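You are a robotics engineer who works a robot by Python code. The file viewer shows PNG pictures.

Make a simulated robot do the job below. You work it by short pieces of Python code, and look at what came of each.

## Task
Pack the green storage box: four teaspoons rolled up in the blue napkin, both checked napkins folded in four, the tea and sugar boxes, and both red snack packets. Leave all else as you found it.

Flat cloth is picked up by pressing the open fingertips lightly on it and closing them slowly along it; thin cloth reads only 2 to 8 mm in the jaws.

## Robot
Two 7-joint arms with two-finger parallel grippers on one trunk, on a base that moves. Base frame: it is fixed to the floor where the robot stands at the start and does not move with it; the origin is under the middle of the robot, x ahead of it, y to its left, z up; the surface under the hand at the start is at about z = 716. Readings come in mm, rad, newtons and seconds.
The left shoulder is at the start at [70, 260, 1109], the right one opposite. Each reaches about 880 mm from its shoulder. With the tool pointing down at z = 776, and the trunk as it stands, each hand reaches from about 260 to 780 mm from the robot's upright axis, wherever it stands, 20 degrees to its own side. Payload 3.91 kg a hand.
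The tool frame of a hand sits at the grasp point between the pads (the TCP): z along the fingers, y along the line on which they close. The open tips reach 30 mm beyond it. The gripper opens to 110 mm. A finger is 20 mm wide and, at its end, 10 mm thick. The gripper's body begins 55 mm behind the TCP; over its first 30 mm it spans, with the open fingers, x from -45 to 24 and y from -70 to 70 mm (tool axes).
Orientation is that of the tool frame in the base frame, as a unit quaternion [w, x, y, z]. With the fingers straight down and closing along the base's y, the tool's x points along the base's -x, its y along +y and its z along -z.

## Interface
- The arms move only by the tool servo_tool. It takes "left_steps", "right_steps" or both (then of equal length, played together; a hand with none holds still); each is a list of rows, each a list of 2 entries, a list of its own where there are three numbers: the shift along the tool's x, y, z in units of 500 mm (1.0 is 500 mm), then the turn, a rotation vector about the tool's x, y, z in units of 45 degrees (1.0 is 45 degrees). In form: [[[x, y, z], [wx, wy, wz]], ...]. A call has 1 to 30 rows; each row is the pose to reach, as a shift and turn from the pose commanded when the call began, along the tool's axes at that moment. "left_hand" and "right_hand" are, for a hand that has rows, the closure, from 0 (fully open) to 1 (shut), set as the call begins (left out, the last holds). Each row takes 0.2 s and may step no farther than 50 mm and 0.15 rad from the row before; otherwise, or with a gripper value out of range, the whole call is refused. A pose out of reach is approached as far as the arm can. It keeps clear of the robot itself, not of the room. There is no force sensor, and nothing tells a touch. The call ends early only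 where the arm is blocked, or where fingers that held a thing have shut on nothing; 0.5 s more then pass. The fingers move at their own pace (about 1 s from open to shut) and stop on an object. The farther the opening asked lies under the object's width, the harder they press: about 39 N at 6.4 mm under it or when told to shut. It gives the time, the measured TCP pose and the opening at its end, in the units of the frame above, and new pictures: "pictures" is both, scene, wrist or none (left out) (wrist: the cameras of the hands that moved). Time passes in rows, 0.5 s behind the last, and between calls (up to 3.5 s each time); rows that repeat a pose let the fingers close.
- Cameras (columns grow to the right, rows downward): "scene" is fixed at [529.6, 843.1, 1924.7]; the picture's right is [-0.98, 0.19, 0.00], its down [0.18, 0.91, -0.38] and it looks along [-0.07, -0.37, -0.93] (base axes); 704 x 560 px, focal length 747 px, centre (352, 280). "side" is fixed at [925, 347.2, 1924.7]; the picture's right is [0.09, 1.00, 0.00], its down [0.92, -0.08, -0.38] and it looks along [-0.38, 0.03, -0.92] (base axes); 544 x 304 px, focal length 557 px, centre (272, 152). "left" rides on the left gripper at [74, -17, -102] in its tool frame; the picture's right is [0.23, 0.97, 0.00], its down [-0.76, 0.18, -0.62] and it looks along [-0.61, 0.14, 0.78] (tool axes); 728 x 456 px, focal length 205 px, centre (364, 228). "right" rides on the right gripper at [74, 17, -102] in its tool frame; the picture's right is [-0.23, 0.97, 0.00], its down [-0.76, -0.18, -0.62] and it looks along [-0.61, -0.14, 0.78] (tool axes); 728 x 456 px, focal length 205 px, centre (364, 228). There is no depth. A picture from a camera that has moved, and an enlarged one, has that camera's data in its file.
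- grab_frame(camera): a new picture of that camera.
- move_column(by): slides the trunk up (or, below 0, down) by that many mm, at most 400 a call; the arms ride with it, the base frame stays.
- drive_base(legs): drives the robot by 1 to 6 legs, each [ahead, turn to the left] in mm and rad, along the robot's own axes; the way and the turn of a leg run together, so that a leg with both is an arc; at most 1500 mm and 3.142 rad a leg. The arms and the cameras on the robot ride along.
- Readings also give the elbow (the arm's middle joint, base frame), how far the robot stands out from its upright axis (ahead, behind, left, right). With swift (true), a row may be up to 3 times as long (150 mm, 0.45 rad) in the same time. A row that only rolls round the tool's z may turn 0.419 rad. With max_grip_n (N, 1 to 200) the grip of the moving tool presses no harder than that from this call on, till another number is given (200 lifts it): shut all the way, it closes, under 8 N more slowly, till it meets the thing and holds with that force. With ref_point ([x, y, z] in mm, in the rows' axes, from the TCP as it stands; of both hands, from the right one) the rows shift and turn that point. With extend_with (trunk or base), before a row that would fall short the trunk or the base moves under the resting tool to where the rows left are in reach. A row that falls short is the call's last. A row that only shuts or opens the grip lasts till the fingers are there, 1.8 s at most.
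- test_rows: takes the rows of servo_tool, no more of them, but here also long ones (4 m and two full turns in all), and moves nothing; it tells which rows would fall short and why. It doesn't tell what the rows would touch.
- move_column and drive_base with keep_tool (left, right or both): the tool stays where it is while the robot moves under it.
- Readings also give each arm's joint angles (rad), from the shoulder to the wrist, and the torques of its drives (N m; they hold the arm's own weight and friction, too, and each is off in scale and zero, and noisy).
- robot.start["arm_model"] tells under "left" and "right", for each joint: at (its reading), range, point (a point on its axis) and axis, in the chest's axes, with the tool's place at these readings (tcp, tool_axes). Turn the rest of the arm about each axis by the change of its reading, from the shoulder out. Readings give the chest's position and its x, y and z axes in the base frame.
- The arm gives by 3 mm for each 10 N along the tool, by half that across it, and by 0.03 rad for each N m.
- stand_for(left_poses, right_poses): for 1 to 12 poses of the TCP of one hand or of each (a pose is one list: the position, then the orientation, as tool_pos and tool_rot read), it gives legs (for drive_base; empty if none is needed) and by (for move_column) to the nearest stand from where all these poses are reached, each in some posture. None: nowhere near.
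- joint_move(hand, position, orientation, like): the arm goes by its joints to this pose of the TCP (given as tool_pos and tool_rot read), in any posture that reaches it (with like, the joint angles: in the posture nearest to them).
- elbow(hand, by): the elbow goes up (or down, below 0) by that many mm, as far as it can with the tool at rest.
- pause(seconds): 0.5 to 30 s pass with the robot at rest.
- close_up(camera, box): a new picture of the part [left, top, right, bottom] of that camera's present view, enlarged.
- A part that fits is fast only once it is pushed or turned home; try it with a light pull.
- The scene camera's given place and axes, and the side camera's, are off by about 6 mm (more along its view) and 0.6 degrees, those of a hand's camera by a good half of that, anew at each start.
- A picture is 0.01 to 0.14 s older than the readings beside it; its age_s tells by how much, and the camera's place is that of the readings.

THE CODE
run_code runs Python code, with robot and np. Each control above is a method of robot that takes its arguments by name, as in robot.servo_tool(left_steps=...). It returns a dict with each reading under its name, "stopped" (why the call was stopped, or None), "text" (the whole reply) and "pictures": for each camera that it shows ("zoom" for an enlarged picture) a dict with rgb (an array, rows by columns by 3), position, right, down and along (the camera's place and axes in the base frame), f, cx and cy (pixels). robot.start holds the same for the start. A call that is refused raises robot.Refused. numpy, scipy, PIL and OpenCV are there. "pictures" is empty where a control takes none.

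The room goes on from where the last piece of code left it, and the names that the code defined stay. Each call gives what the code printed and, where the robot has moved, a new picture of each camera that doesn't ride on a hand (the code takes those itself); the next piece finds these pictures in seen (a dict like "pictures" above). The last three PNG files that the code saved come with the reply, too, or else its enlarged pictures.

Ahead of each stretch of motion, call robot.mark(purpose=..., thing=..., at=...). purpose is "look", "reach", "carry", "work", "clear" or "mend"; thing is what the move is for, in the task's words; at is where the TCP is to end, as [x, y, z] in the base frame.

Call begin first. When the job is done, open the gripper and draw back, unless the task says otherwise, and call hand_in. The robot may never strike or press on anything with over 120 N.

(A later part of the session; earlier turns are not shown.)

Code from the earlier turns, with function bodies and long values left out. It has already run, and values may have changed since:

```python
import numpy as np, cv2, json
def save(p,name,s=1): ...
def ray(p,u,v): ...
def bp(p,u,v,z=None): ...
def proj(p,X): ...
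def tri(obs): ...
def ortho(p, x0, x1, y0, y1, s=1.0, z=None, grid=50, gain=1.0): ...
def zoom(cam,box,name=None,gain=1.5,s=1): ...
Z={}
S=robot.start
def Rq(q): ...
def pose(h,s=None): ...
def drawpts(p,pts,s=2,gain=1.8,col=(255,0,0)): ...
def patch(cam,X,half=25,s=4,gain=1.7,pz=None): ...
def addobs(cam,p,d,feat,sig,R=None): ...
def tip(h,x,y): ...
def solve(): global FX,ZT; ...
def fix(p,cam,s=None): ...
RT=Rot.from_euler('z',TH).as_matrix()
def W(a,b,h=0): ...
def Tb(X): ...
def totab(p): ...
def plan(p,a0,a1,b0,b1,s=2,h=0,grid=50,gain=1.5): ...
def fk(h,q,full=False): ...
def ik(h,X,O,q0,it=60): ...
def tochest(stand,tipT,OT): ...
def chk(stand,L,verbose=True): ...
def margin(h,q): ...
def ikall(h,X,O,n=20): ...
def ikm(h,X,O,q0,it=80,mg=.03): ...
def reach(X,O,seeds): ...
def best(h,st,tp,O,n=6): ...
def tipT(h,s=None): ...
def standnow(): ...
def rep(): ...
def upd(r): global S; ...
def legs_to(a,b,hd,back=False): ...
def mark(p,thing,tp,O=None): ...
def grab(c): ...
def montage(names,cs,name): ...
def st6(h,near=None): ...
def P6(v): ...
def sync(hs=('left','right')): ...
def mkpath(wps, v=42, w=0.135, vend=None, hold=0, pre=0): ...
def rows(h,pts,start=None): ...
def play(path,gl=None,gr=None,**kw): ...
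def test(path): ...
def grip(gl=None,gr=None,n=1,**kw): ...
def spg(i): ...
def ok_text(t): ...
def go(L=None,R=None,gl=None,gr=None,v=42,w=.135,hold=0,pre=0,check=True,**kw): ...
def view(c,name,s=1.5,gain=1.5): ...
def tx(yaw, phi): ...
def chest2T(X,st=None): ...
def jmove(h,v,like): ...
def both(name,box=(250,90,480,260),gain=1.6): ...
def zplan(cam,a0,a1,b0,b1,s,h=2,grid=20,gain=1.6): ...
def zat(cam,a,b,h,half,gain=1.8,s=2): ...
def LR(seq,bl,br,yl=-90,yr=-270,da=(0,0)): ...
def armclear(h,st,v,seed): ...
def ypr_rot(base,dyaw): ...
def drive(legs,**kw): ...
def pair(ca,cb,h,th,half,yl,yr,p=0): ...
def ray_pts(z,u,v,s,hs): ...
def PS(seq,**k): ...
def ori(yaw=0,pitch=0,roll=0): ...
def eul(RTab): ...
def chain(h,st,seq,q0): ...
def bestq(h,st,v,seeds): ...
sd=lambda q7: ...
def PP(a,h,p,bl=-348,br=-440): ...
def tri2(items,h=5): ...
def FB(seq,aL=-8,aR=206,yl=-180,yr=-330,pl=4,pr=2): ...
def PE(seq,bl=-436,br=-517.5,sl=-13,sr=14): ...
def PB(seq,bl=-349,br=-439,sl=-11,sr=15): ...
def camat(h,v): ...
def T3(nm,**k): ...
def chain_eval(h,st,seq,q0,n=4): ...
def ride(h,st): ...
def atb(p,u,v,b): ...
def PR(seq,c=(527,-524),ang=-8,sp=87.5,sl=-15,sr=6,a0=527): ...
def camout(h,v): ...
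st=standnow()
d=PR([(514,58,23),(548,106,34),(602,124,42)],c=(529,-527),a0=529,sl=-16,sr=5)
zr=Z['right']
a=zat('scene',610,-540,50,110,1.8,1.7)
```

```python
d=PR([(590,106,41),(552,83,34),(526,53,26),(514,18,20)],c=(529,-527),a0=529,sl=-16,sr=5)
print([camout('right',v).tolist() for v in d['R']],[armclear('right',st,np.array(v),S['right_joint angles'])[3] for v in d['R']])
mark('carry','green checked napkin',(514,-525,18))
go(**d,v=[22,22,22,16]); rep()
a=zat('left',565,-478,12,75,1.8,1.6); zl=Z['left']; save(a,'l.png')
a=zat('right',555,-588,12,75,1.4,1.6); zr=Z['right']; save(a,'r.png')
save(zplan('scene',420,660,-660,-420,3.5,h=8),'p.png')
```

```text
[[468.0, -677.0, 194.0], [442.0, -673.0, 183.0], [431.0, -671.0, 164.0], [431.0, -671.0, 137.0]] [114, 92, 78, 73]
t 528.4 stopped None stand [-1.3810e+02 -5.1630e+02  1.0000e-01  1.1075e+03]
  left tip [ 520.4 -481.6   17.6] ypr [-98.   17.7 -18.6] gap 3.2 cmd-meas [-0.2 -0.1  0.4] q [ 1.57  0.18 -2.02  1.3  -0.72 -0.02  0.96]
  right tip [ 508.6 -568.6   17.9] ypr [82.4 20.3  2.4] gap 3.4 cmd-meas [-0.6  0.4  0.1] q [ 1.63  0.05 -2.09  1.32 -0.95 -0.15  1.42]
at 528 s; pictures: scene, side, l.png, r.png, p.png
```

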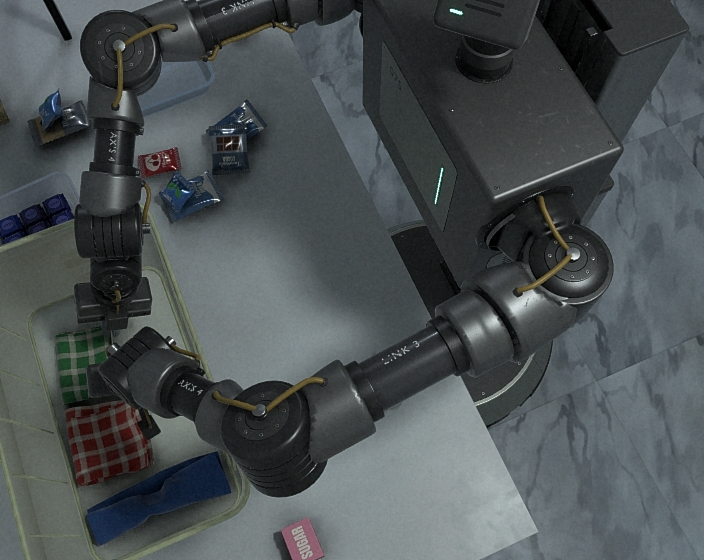

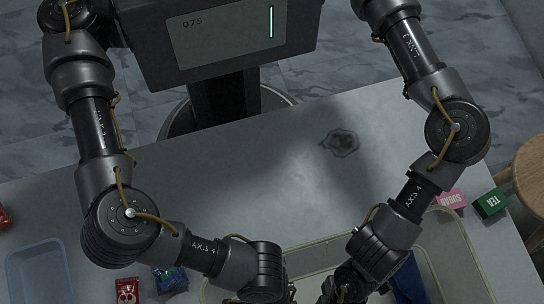

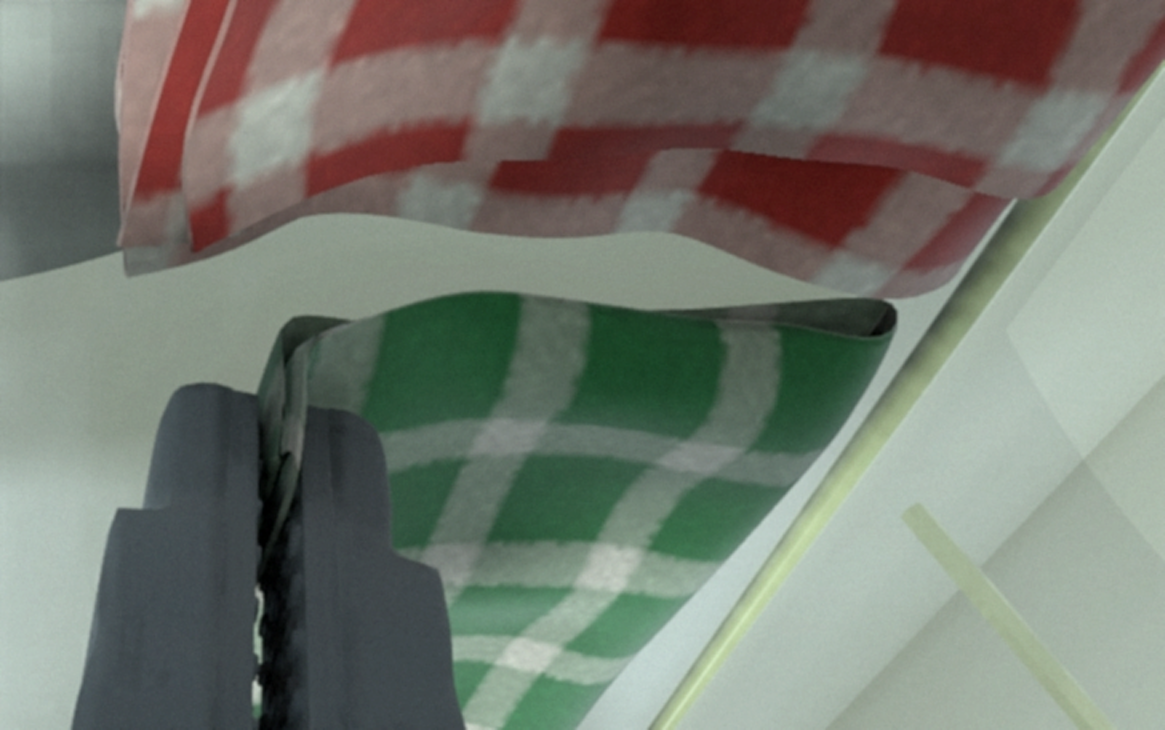

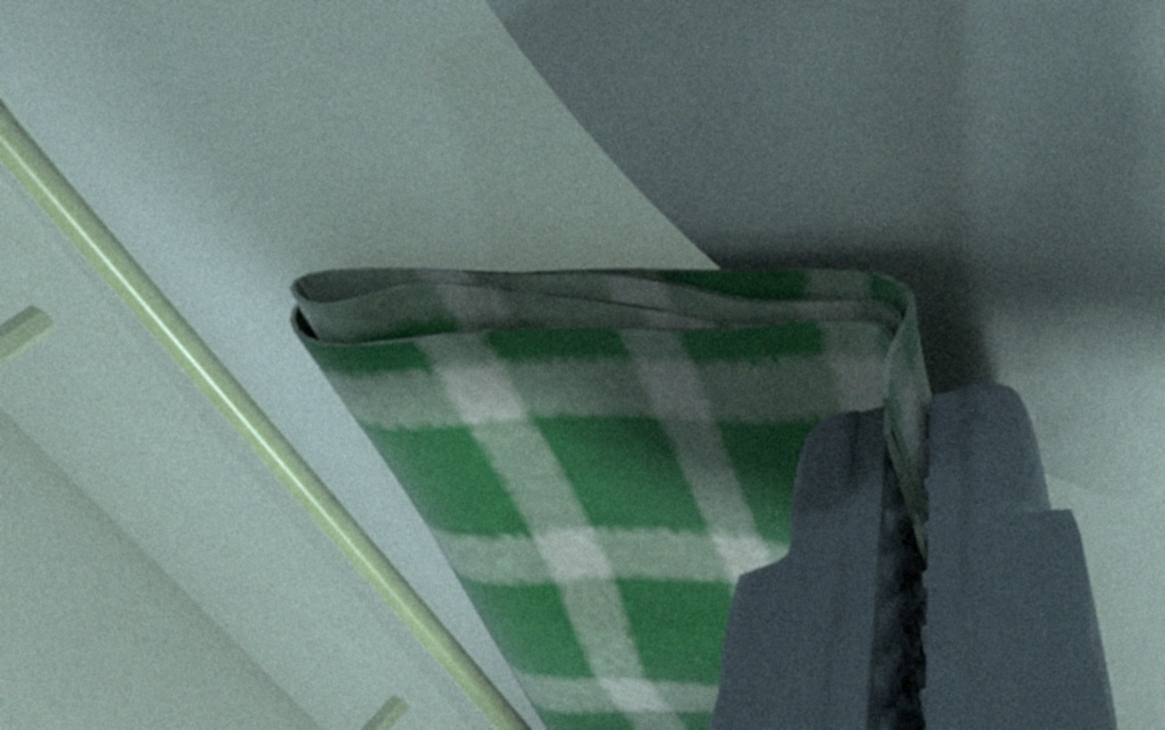

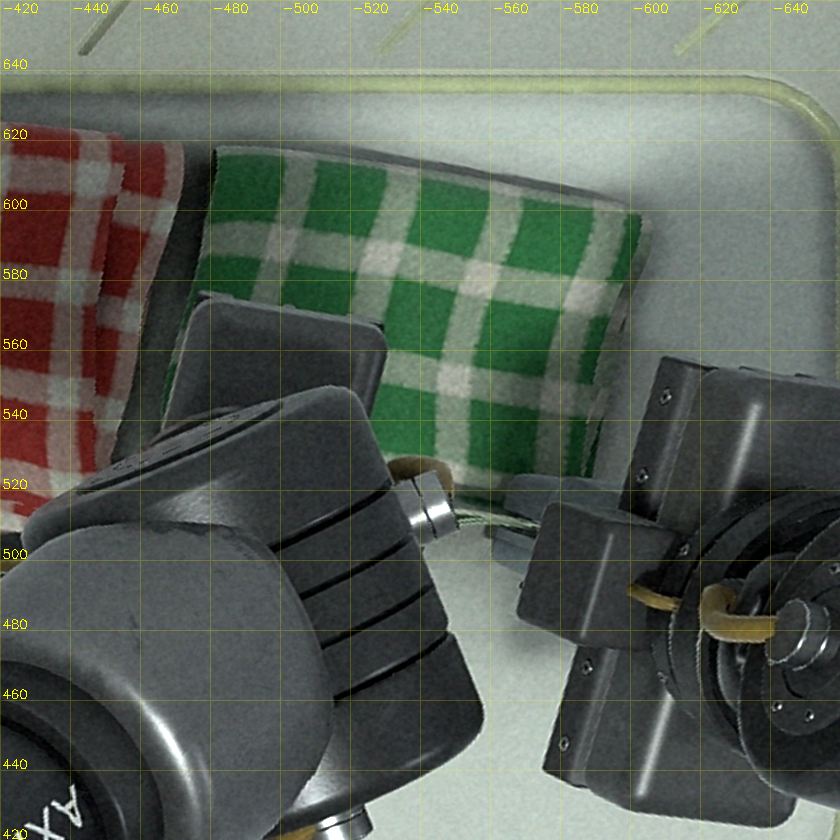

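```python
d=PR([(501,18,16),(487,24,12),(485,90,11),(478,225,8)],c=(529,-527),a0=529,sl=-16,sr=5)
d['L'][3][1]+=25
print([camout('right',v).tolist() for v in d['R']],[armclear('right',st,np.array(v),S['right_joint angles'])[3] for v in d['R']])
mark('clear','green checked napkin',(478,-520,225))
grip(gl=18,gr=18,max_grip_n=200)
go(**d,v=[10,12,34,44]); rep()
save(zplan('scene',350,690,-720,-170,2.0,h=8),'p.png')
view('left','l.png',1.5,1.5); view('right','r.png',1.5,1.5)
```

```text
[[426.0, -671.0, 141.0], [421.0, -670.0, 150.0], [421.0, -670.0, 217.0], [421.0, -670.0, 354.0]] [74, 74, 89, 125]
t 531.3 stopped None stand [-1.3750e+02 -5.1650e+02  1.0000e-01  1.1052e+03]
  left tip [ 485.4 -451.9  224.5] ypr [-98.1   5.8 -16.8] gap 18.2 cmd-meas [-0.7  0.4  0.5] q [ 1.96  0.24 -1.9   1.36 -1.08  0.44  1.08]
  right tip [ 473.2 -563.6  224.5] ypr [82.   8.4  3.7] gap 18.2 cmd-meas [-0.9  0.3  0.5] q [ 2.    0.07 -1.92  1.33 -1.25  0.37  1.42]
at 531 s; pictures: scene, side, p.png, l.png, r.png
```

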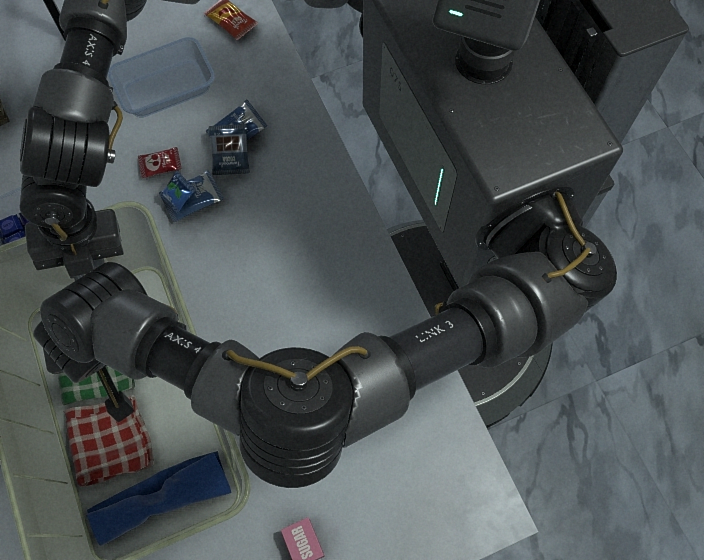

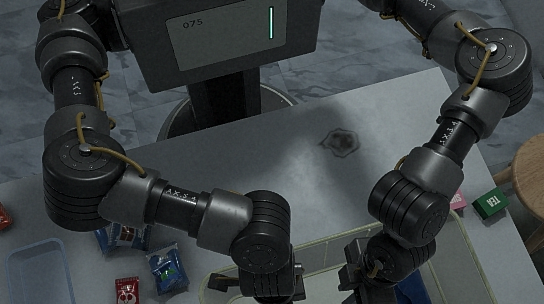

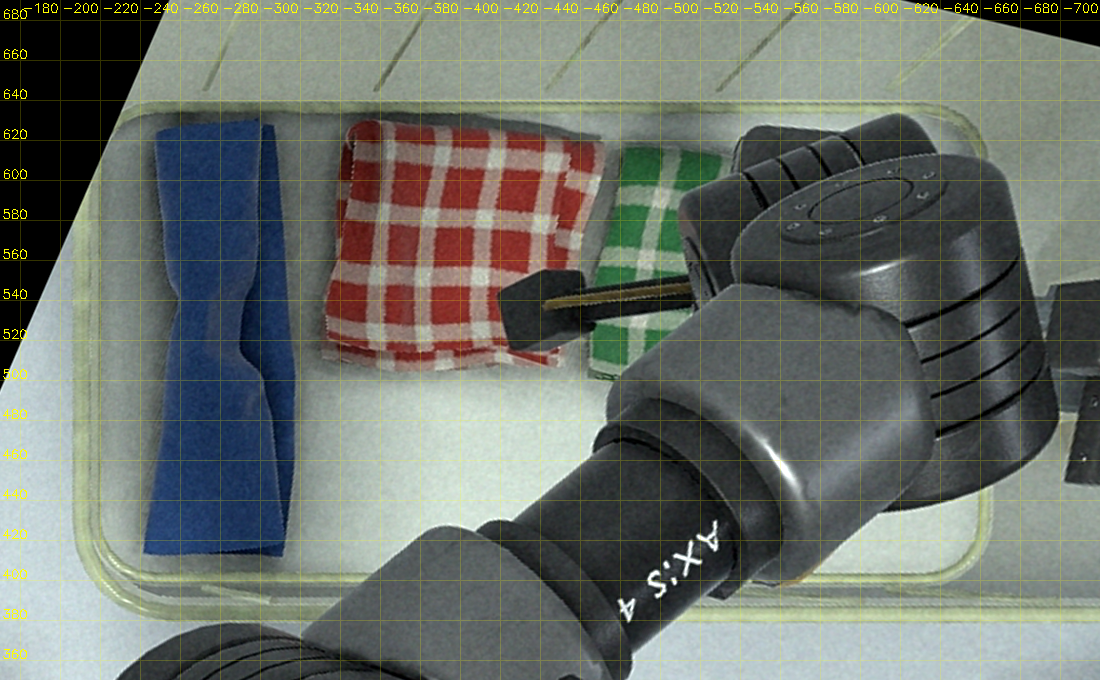

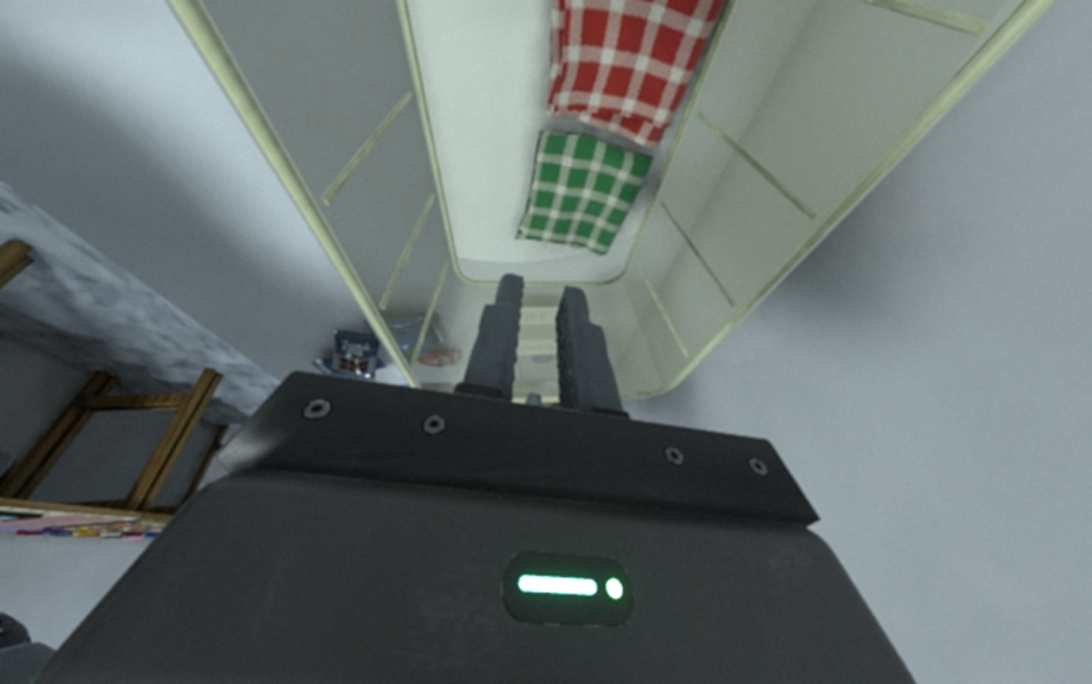

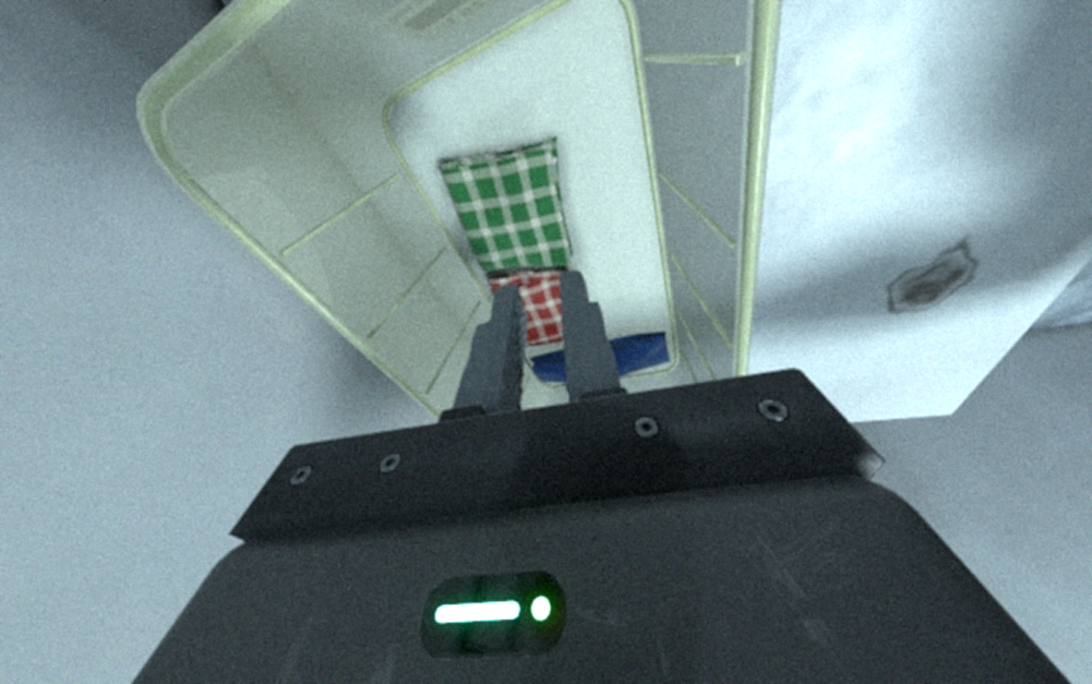

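```python
save(zplan('right',440,660,-640,-430,4,h=10,gain=1.4),'g.png')
a=zat('scene',330,-125,20,70,1.8,1.7); zs=Z['scene']; save(a,'s.png')
a=zat('side',355,-70,20,110,2.0,2.2); zd=Z['side']; save(a,'d.png')
```

```text
at 531 s; pictures: g.png, s.png, d.png
```

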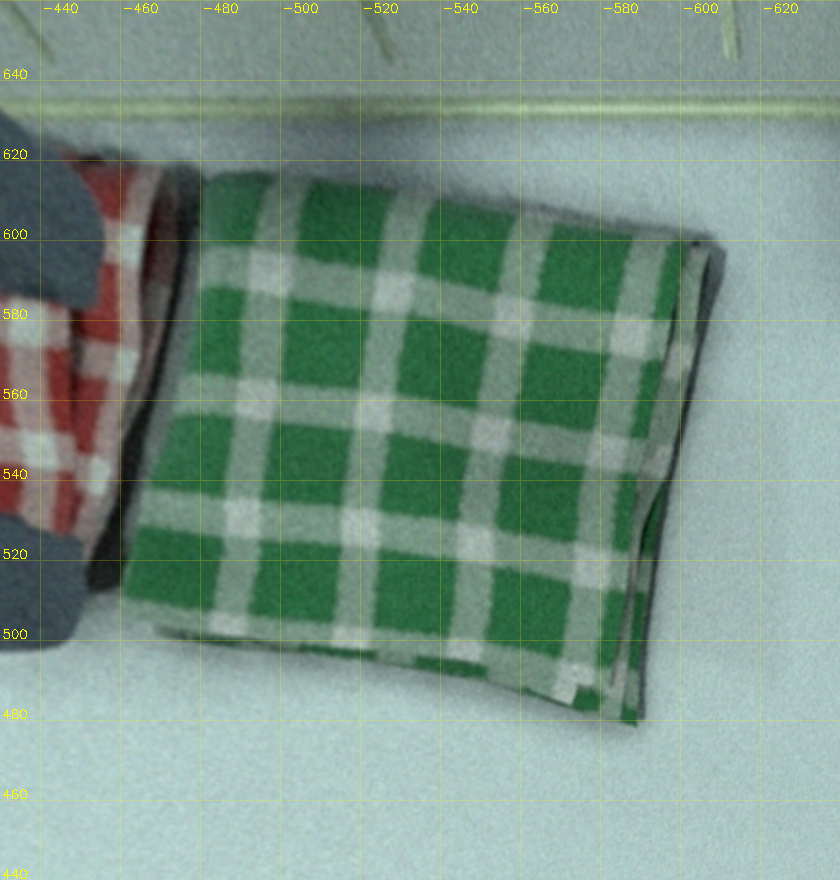

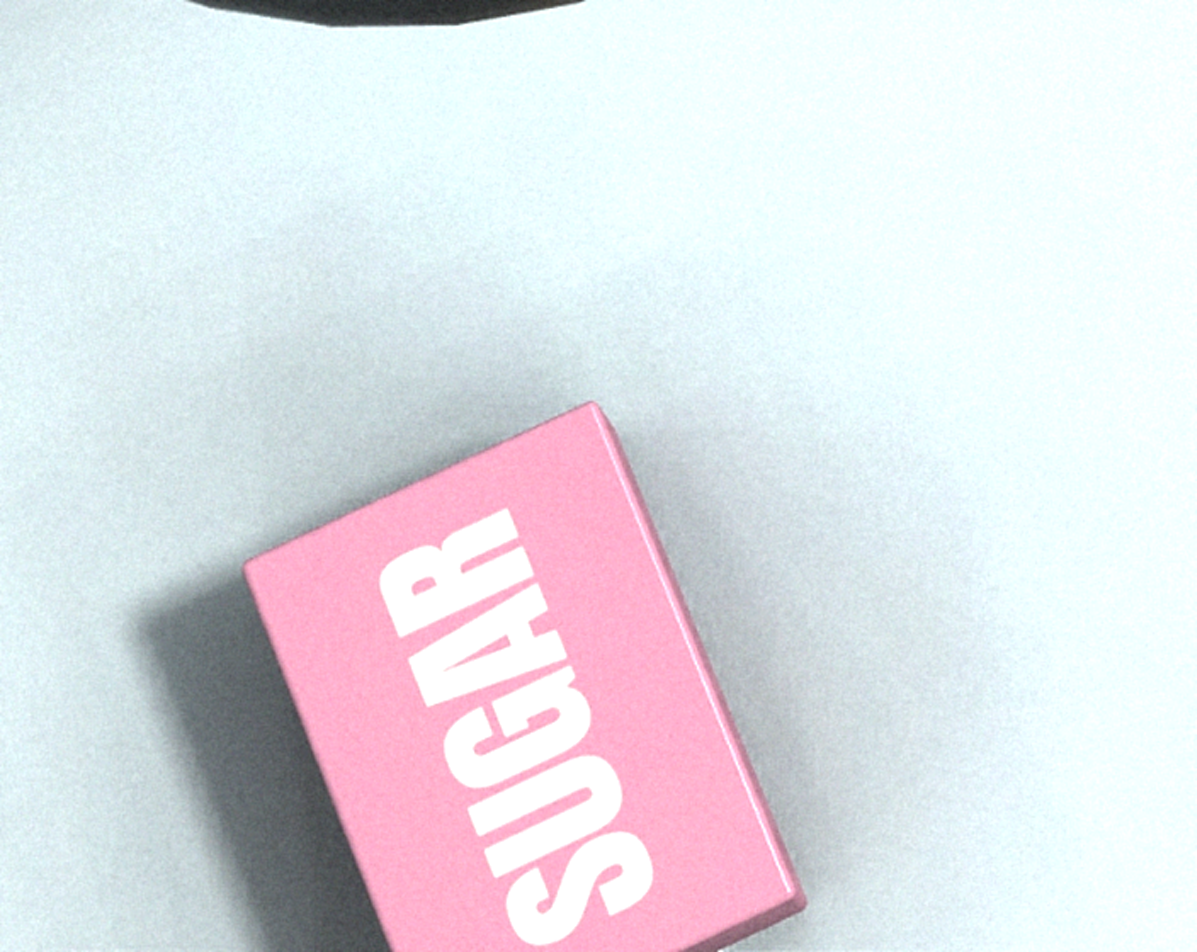

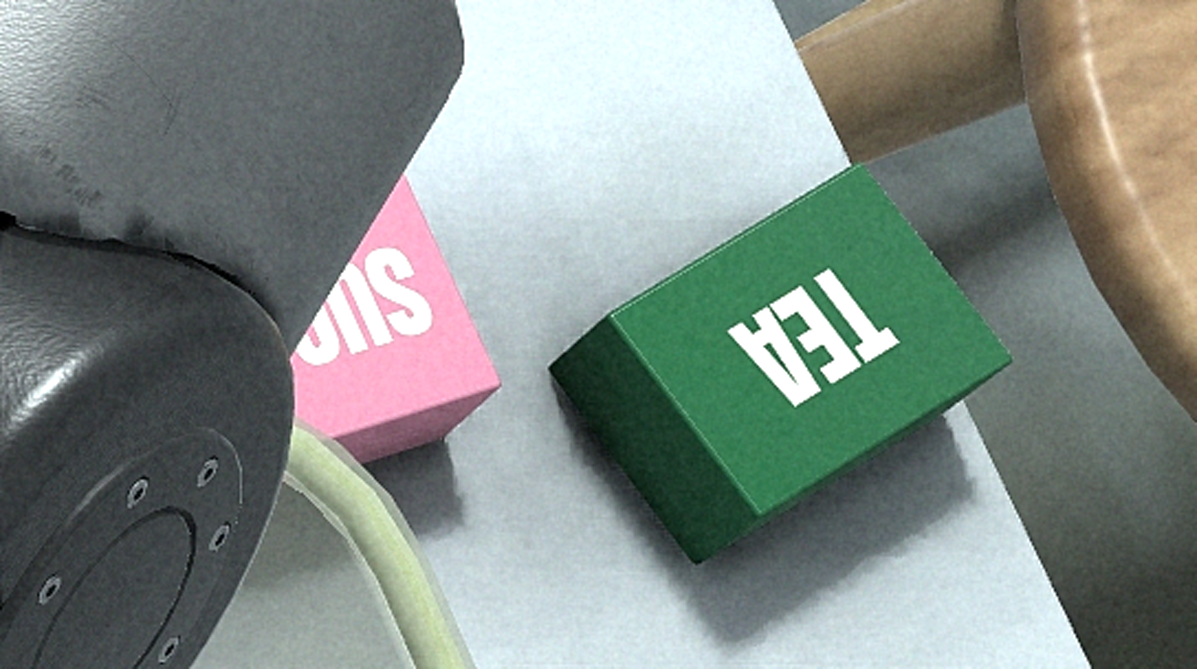

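```python
save(zplan('scene',230,420,-960,-760,4.5,h=8,gain=1.8),'c.png')
save(zplan('scene',0,200,-1230,-1030,4.5,h=8,gain=1.8),'h.png')
save(zplan('scene',-20,700,-1500,-690,1.2,h=8,gain=1.8,grid=50),'all.png')
```

```text
at 531 s; pictures: c.png, h.png, all.png
```

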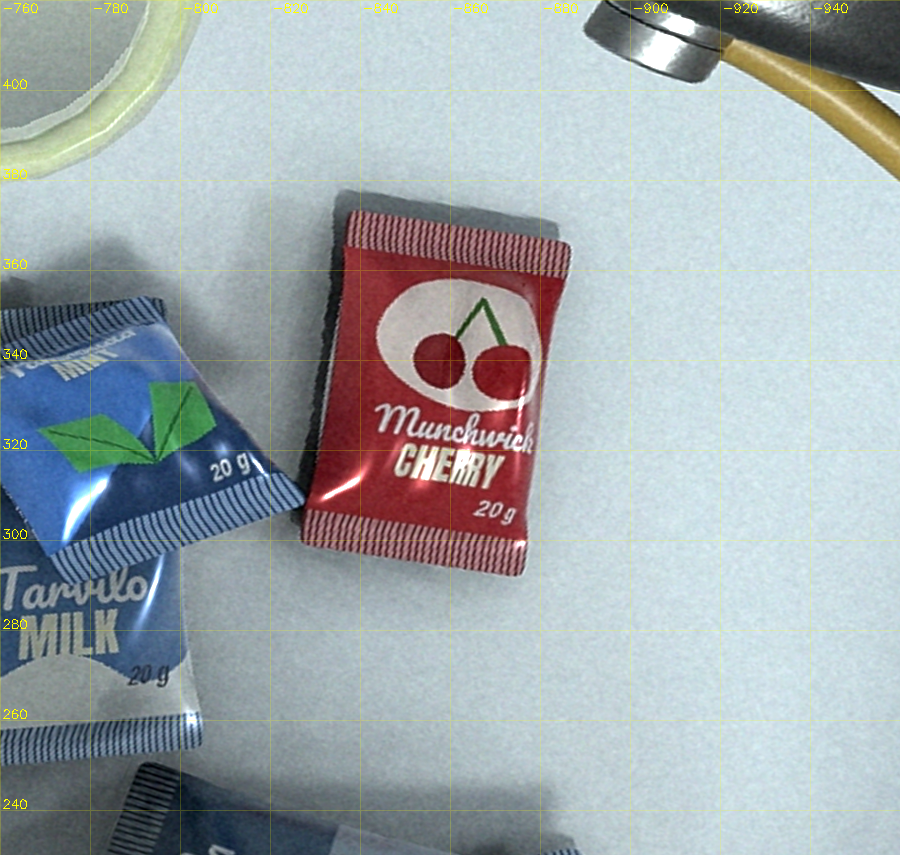

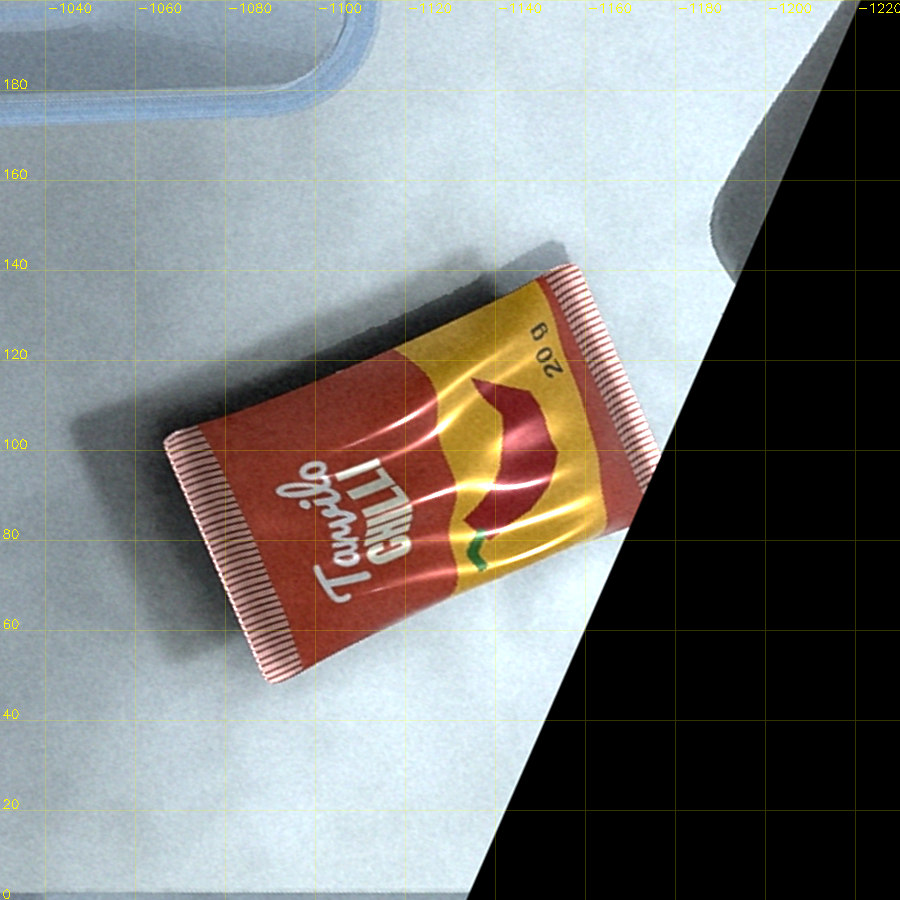

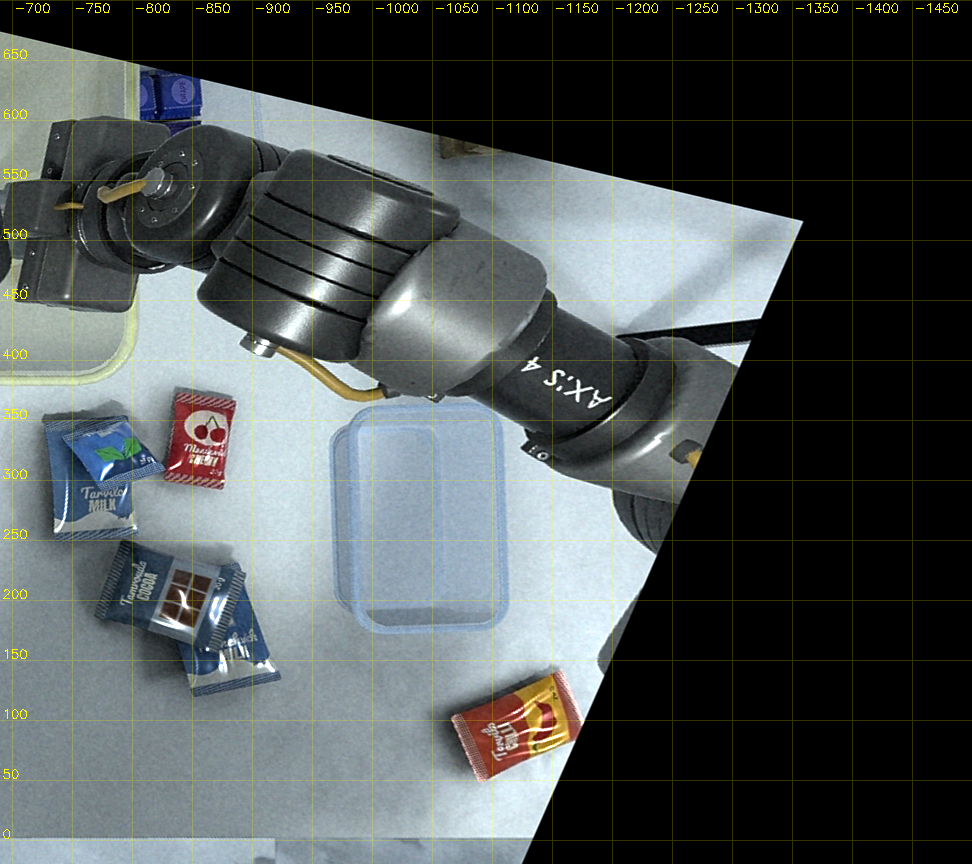

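```python
def hgt(p,s,top,bot):
    B=Tb(bp(p,bot[0]/s,bot[1]/s,z=716)); hs=np.arange(20,60,.5)
    e=[np.linalg.norm(Tb(bp(p,top[0]/s,top[1]/s,z=715+h))[:2]-B[:2]) for h in hs]; return hs[np.argmin(e)],round(min(e),1),B.round(1)
print('tea',hgt(zd,2.2,(611,316),(549,370)),hgt(zd,2.2,(758,515),(696,565)))
print('sugar',hgt(zd,2.2,(500,385),(445,439)))
for h in (38,):
    C=np.array([Tb(bp(zd,u/2.2,v/2.2,z=715+h)) for u,v in[(611,316),(860,163),(1013,360),(758,515)]]); print(C.round(1),C.mean(0).round(1),np.linalg.norm(C-np.roll(C,1,0),axis=1).round(1),np.degrees(np.arctan2(*(C[3]-C[0])[1::-1])),np.degrees(np.arctan2(*(C[2]-C[1])[1::-1])))
    C=np.array([Tb(bp(zs,u/1.7,v/1.7,z=715+h)) for u,v in[(243,563),(594,401),(799,897)]]); print(C.round(1),((C[0]+C[2])/2).round(1),np.linalg.norm(np.diff(C,axis=0),axis=1).round(1),np.degrees(np.arctan2(*(C[0]-C[1])[1::-1])))
    print(Tb(bp(zd,500/2.2,385/2.2,z=715+h)).round(1))
```

```text
tea (np.float64(35.0), np.float64(0.1), array([353.8, -73.7,   1. ])) (np.float64(34.0), np.float64(0.4), array([396.6, -63.2,   1. ]))
sugar (np.float64(34.5), np.float64(0.7), array([360.6, -98.1,   1. ]))
[[354.4 -75.   38. ]
 [340.4 -18.1  38. ]
 [383.3  -7.8  38. ]
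 [396.8 -65.2  38. ]] [368.7 -41.5  38. ] [43.5 58.5 44.1 59. ] 12.919873316962647 13.58215920936646
[[ 360.6 -157.    38. ]
 [ 316.4 -157.5   38. ]
 [ 315.3  -97.7   38. ]] [ 338.  -127.4   38. ] [44.2 59.8] 0.5720553968336266
[ 360.7 -100.    38. ]
at 531 s; pictures: none, as the robot has not moved
```

```python
yt=-90+13.2
L=[[440,-260,228,-88,3,-8],[385,-95,190,-80,0,-3],[370,-42,85,yt,0,0],[369.6,-41,13,yt,0,0]]
R=[[420,-690,232,-245,5,2],[365,-815,205,-210,2,0],[340,-856,150,-192,0,0],[337,-859,120,-188,0,0]]
go(L=L,R=R,check='only')
print(chain_eval('left',st,L,S['left_joint angles'])[:2],chain_eval('right',st,R,S['right_joint angles'])[:2])
path=mkpath({'left':L,'right':R},[46,46,42,28],.135); print(path['left'][:,:3].round(0).tolist()); print(path['right'][:,:4].round(0).tolist())
```

```text
15 every row is in reach
([0.0, 0.0, 0.0, 0.0], [0.2, 0.1, 0.26, 0.33]) ([0.0, 0.0, 0.0, 0.1], [0.23, 0.24, 0.29, 0.3])
[[479.0, -426.0, 226.0], [470.0, -382.0, 227.0], [460.0, -339.0, 228.0], [450.0, -297.0, 228.0], [439.0, -257.0, 228.0], [427.0, -219.0, 226.0], [415.0, -181.0, 220.0], [402.0, -146.0, 211.0], [391.0, -113.0, 199.0], [382.0, -86.0, 183.0], [376.0, -64.0, 150.0], [372.0, -48.0, 113.0], [370.0, -42.0, 78.0], [370.0, -41.0, 51.0], [370.0, -41.0, 24.0], [370.0, -41.0, 13.0]]
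[[466.0, -580.0, 227.0, -274.0], [454.0, -607.0, 230.0, -267.0], [443.0, -636.0, 231.0, -259.0], [431.0, -664.0, 232.0, -252.0], [419.0, -692.0, 232.0, -245.0], [407.0, -720.0, 230.0, -237.0], [395.0, -748.0, 226.0, -230.0], [384.0, -776.0, 220.0, -222.0], [372.0, -801.0, 211.0, -215.0], [361.0, -822.0, 201.0, -207.0], [351.0, -839.0, 183.0, -201.0], [344.0, -851.0, 164.0, -195.0], [340.0, -856.0, 147.0, -191.0], [338.0, -858.0, 135.0, -189.0], [337.0, -859.0, 124.0, -188.0], [337.0, -859.0, 120.0, -188.0]]
at 531 s; pictures: scene, side
```

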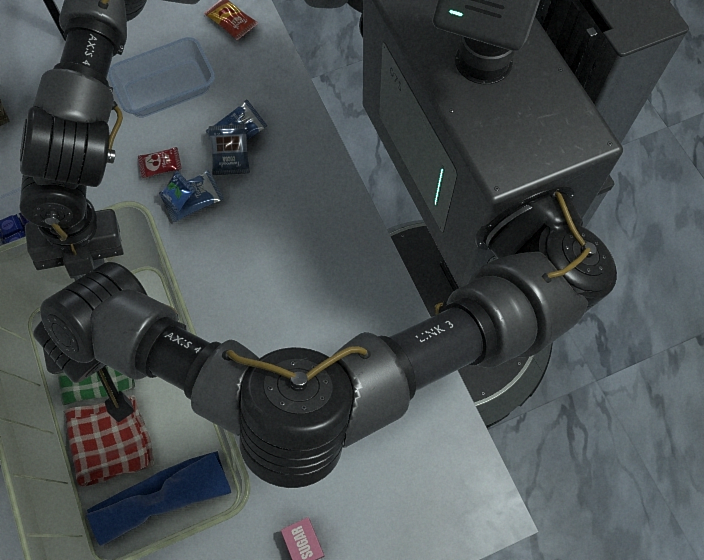

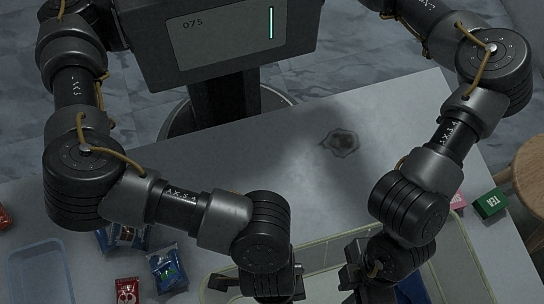

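```python
p=camat('left',[10.6,-453.4,302,-90.1,42.1,-15.1]); o=Tb(p['position'])
for nm,(u,v) in dict(foot=(548,305),cross=(585,355),cross2=(560,372),top=(620,385),top2=(598,393)).items():
    dd=RT.T@ray(p,u/1.4,v/1.4); print(nm,[(o+dd*(b-o[1])/dd[1]).round(0).tolist() for b in(-1100,-1200,-1400)])
print(Tb(bp(grab('scene'),68,39,z=716)).round(0), 'elbow now',Tb(S['right_elbow']).round(0) if 'right_elbow' in S else [k for k in S if 'elb' in k])
chain('right',st,R+[[337,-859,5,-188,0,0],[95,-1122,100,-248,0,0],[95,-1122,5,-248,0,0]],S['right_joint angles'])
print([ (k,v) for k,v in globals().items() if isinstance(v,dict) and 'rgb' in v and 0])
import glob; print(sorted(glob.glob('*.png')))
```

```text
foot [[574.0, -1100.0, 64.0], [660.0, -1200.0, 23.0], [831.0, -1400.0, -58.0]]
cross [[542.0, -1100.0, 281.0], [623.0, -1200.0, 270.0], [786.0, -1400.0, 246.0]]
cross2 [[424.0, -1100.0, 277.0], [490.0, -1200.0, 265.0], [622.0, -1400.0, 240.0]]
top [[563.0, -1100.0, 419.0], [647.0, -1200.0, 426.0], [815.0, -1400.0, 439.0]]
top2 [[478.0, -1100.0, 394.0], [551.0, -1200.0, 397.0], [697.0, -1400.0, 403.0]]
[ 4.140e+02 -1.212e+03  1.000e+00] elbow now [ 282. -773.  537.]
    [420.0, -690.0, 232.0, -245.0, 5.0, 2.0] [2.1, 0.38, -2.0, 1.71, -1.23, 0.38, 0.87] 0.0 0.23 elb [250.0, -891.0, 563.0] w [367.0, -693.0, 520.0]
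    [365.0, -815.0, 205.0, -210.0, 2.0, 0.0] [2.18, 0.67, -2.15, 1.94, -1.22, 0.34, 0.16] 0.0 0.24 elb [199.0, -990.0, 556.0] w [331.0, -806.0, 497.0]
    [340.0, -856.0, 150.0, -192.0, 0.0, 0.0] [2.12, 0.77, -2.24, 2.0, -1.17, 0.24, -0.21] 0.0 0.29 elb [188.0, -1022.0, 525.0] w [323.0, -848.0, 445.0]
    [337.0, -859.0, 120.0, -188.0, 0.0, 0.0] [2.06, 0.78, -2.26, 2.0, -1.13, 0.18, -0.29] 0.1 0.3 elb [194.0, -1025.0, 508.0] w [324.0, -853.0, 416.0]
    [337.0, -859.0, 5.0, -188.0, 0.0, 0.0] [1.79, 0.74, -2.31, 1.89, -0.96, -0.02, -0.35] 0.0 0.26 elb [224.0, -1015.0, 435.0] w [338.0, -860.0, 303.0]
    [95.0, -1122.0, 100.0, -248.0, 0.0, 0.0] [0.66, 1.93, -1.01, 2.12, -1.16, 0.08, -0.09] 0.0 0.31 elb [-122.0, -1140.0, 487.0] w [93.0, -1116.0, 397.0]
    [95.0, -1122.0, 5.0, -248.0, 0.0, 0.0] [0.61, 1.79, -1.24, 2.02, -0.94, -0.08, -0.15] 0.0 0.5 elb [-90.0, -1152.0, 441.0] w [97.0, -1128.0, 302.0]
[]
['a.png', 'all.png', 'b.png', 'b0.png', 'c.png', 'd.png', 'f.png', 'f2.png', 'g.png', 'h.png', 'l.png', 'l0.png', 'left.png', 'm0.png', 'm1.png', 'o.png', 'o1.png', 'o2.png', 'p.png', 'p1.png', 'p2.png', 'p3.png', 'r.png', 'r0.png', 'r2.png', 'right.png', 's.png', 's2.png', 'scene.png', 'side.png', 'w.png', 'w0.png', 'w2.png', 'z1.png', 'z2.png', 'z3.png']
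at 531 s; pictures: none, as the robot has not moved
```

```python
mark('reach','tea box',(369.6,-41,13))
go(L=L,R=R,gl=72,gr=66,v=[46,46,42,28],check=False); rep()
a=zat('left',369,-41,20,70,1.8,1.6); zl=Z['left']; save(a,'l.png')
a=zat('right',333,-850,10,100,1.5,1.6); zr=Z['right']; save(a,'r.png')
view('right','r2.png',1.5,1.5)
```

```text
t 535.0 stopped None stand [-1.381e+02 -5.162e+02  1.000e-01  1.106e+03]
  left tip [369.3 -40.5  12.7] ypr [-76.9  -0.2  -0.1] gap 71.9 cmd-meas [ 0.1 -0.5  0.3] q [ 1.71  0.95 -2.13  1.55 -1.13  0.09  0.82]
  right tip [ 337.3 -859.2  119.5] ypr [171.9  -0.    0. ] gap 66.2 cmd-meas [-0.3  0.2  0.5] q [ 2.04  0.79 -2.22  2.   -1.16  0.17 -0.29]
at 535 s; pictures: scene, side, l.png, r.png, r2.png
```

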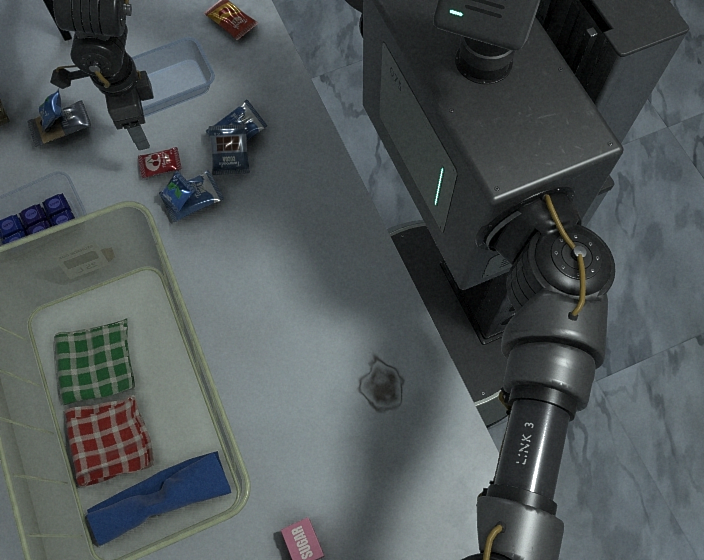

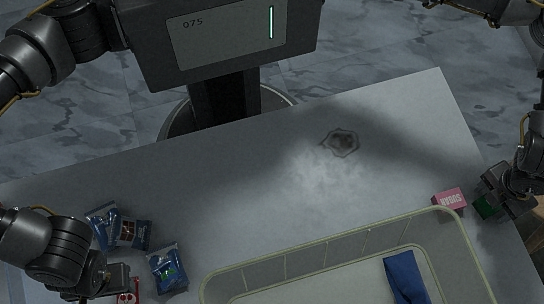

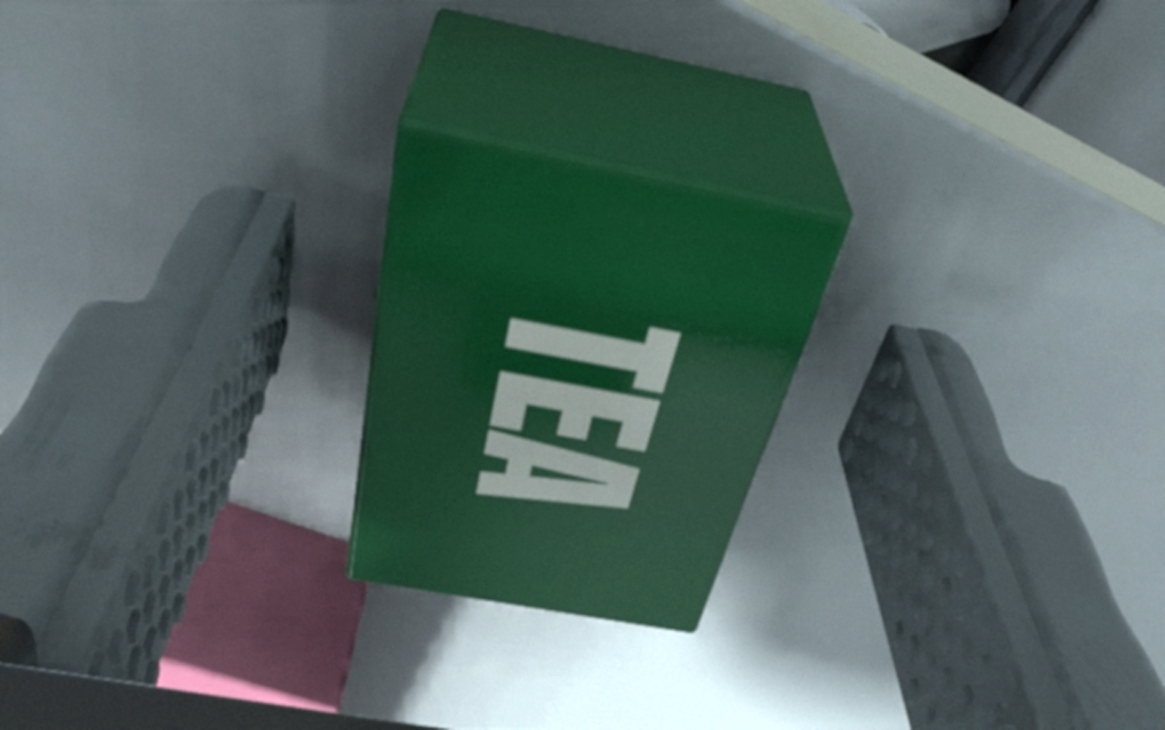

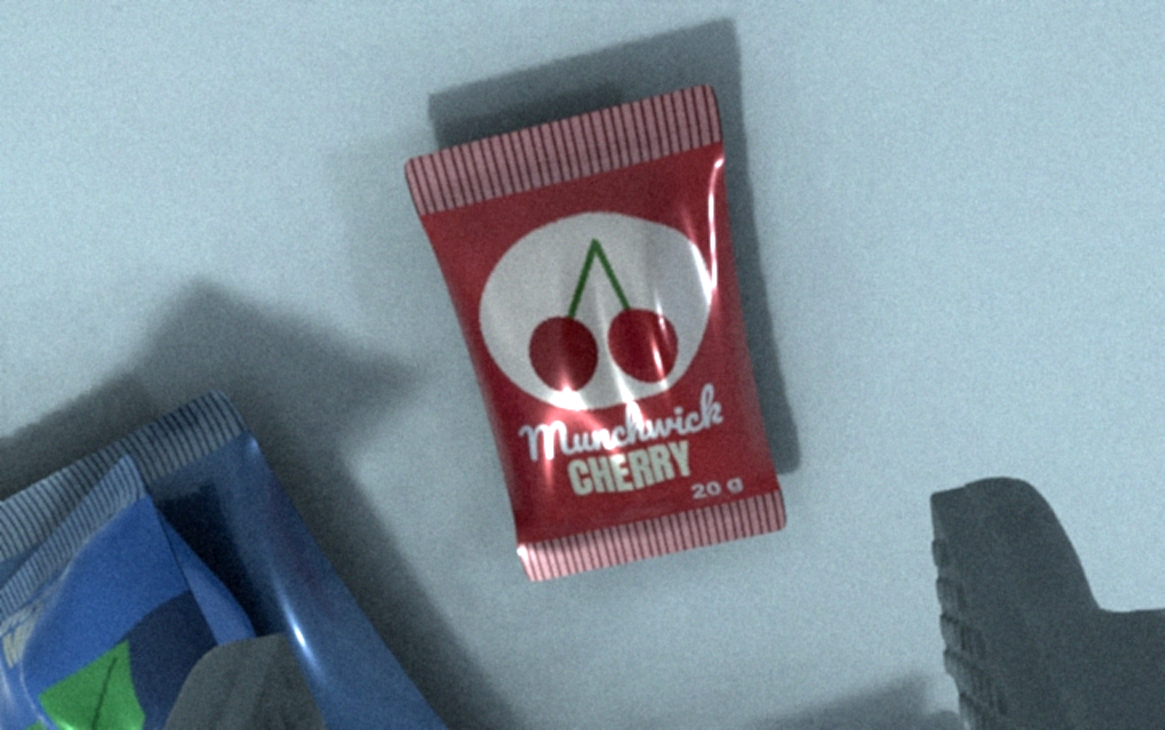

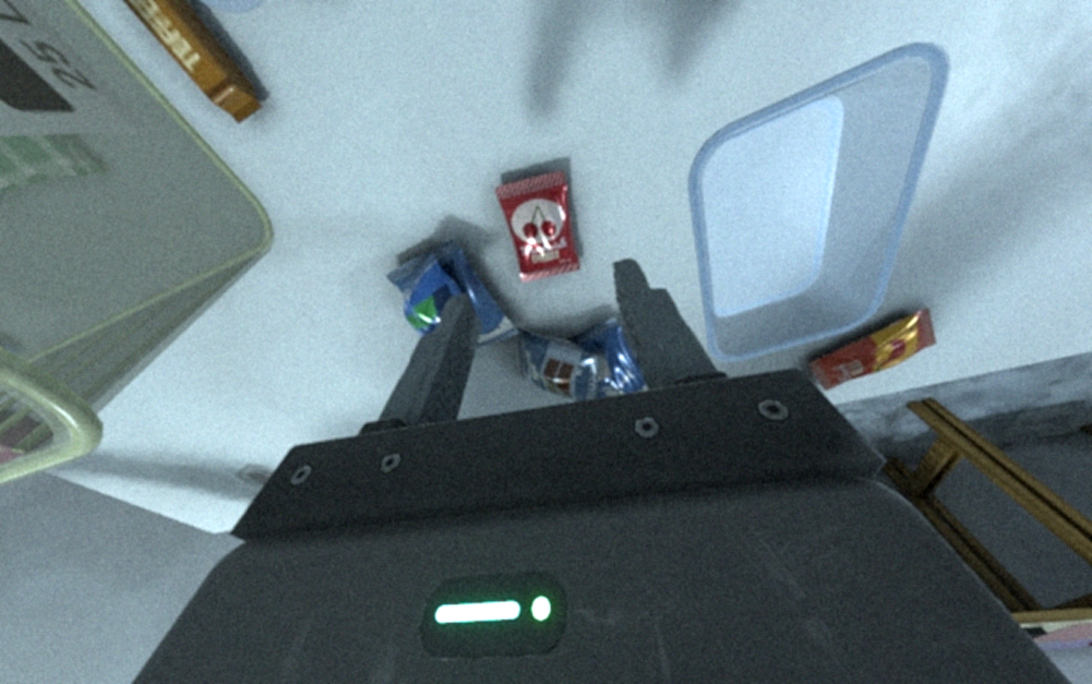

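```python
grip(gl=0,max_grip_n=15); print('gap',S['left_finger_gap'])
L=[[371,-48,120,yt-1,0,0],[392,-112,212,-81,0,0],[438,-300,226,-87,0,0],[457,-418,165,-90,0,0],[458,-427,70,-90,0,0],[458,-427,16,-90,0,0]]
print([armclear('left',st,np.array(v,float),S['left_joint angles'])[3] for v in L])
path=mkpath({'left':L},[44,46,46,44,40,22],.135); print(path['left'][:,:3].round(0).tolist())
go(L=L,check='only')
```

```text
gap 43.8
[4, 70, 104, 87, 87, 86]
[[370.0, -41.0, 38.0], [370.0, -44.0, 80.0], [371.0, -48.0, 122.0], [376.0, -64.0, 163.0], [385.0, -89.0, 198.0], [396.0, -127.0, 215.0], [408.0, -170.0, 220.0], [419.0, -212.0, 223.0], [429.0, -255.0, 225.0], [438.0, -298.0, 226.0], [445.0, -339.0, 219.0], [451.0, -378.0, 203.0], [456.0, -411.0, 178.0], [457.0, -422.0, 140.0], [458.0, -426.0, 102.0], [458.0, -427.0, 67.0], [458.0, -427.0, 46.0], [458.0, -427.0, 24.0], [458.0, -427.0, 16.0]]
18 every row is in reach
at 537 s; pictures: scene, side
```

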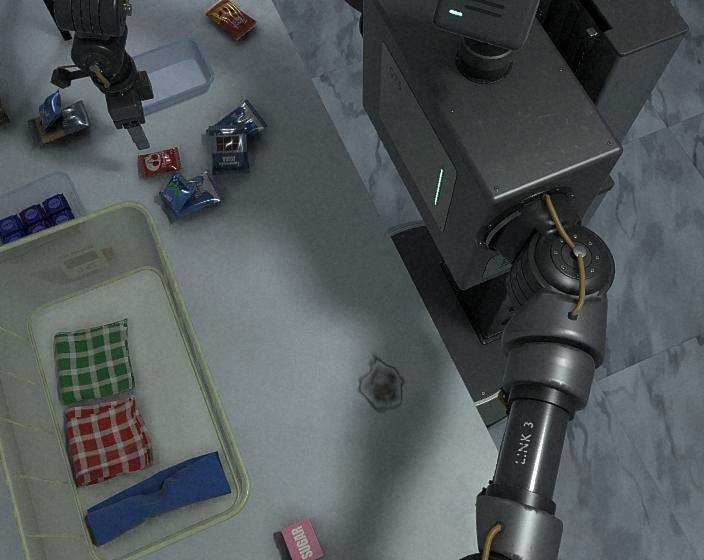

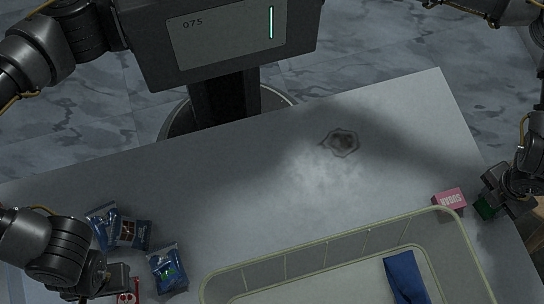

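```python
mark('carry','tea box',(458,-427,16))
go(L=L,v=[44,46,46,44,40,22],check=False); rep()
a=zat('left',458,-427,15,80,1.8,1.6); zl=Z['left']; save(a,'l.png')
save(zat('scene',458,-427,20,110,1.8,1.7),'s.png')
```

```text
t 541.2 stopped None stand [-1.3950e+02 -5.1700e+02  1.0000e-01  1.1068e+03]
  left tip [ 458.7 -427.6   21.1] ypr [-89.9   0.2   0.1] gap 43.9 cmd-meas [-0.6  0.7 -5.1] q [ 1.66  0.04 -2.11  1.2  -1.09  0.27  1.2 ]
  right tip [ 336.5 -859.7  120.1] ypr [ 1.719e+02  1.000e-01 -0.000e+00] gap 66.2 cmd-meas [ 0.6  0.7 -0.1] q [ 2.04  0.79 -2.22  2.   -1.16  0.17 -0.29]
at 541 s; pictures: scene, side, l.png, s.png
```

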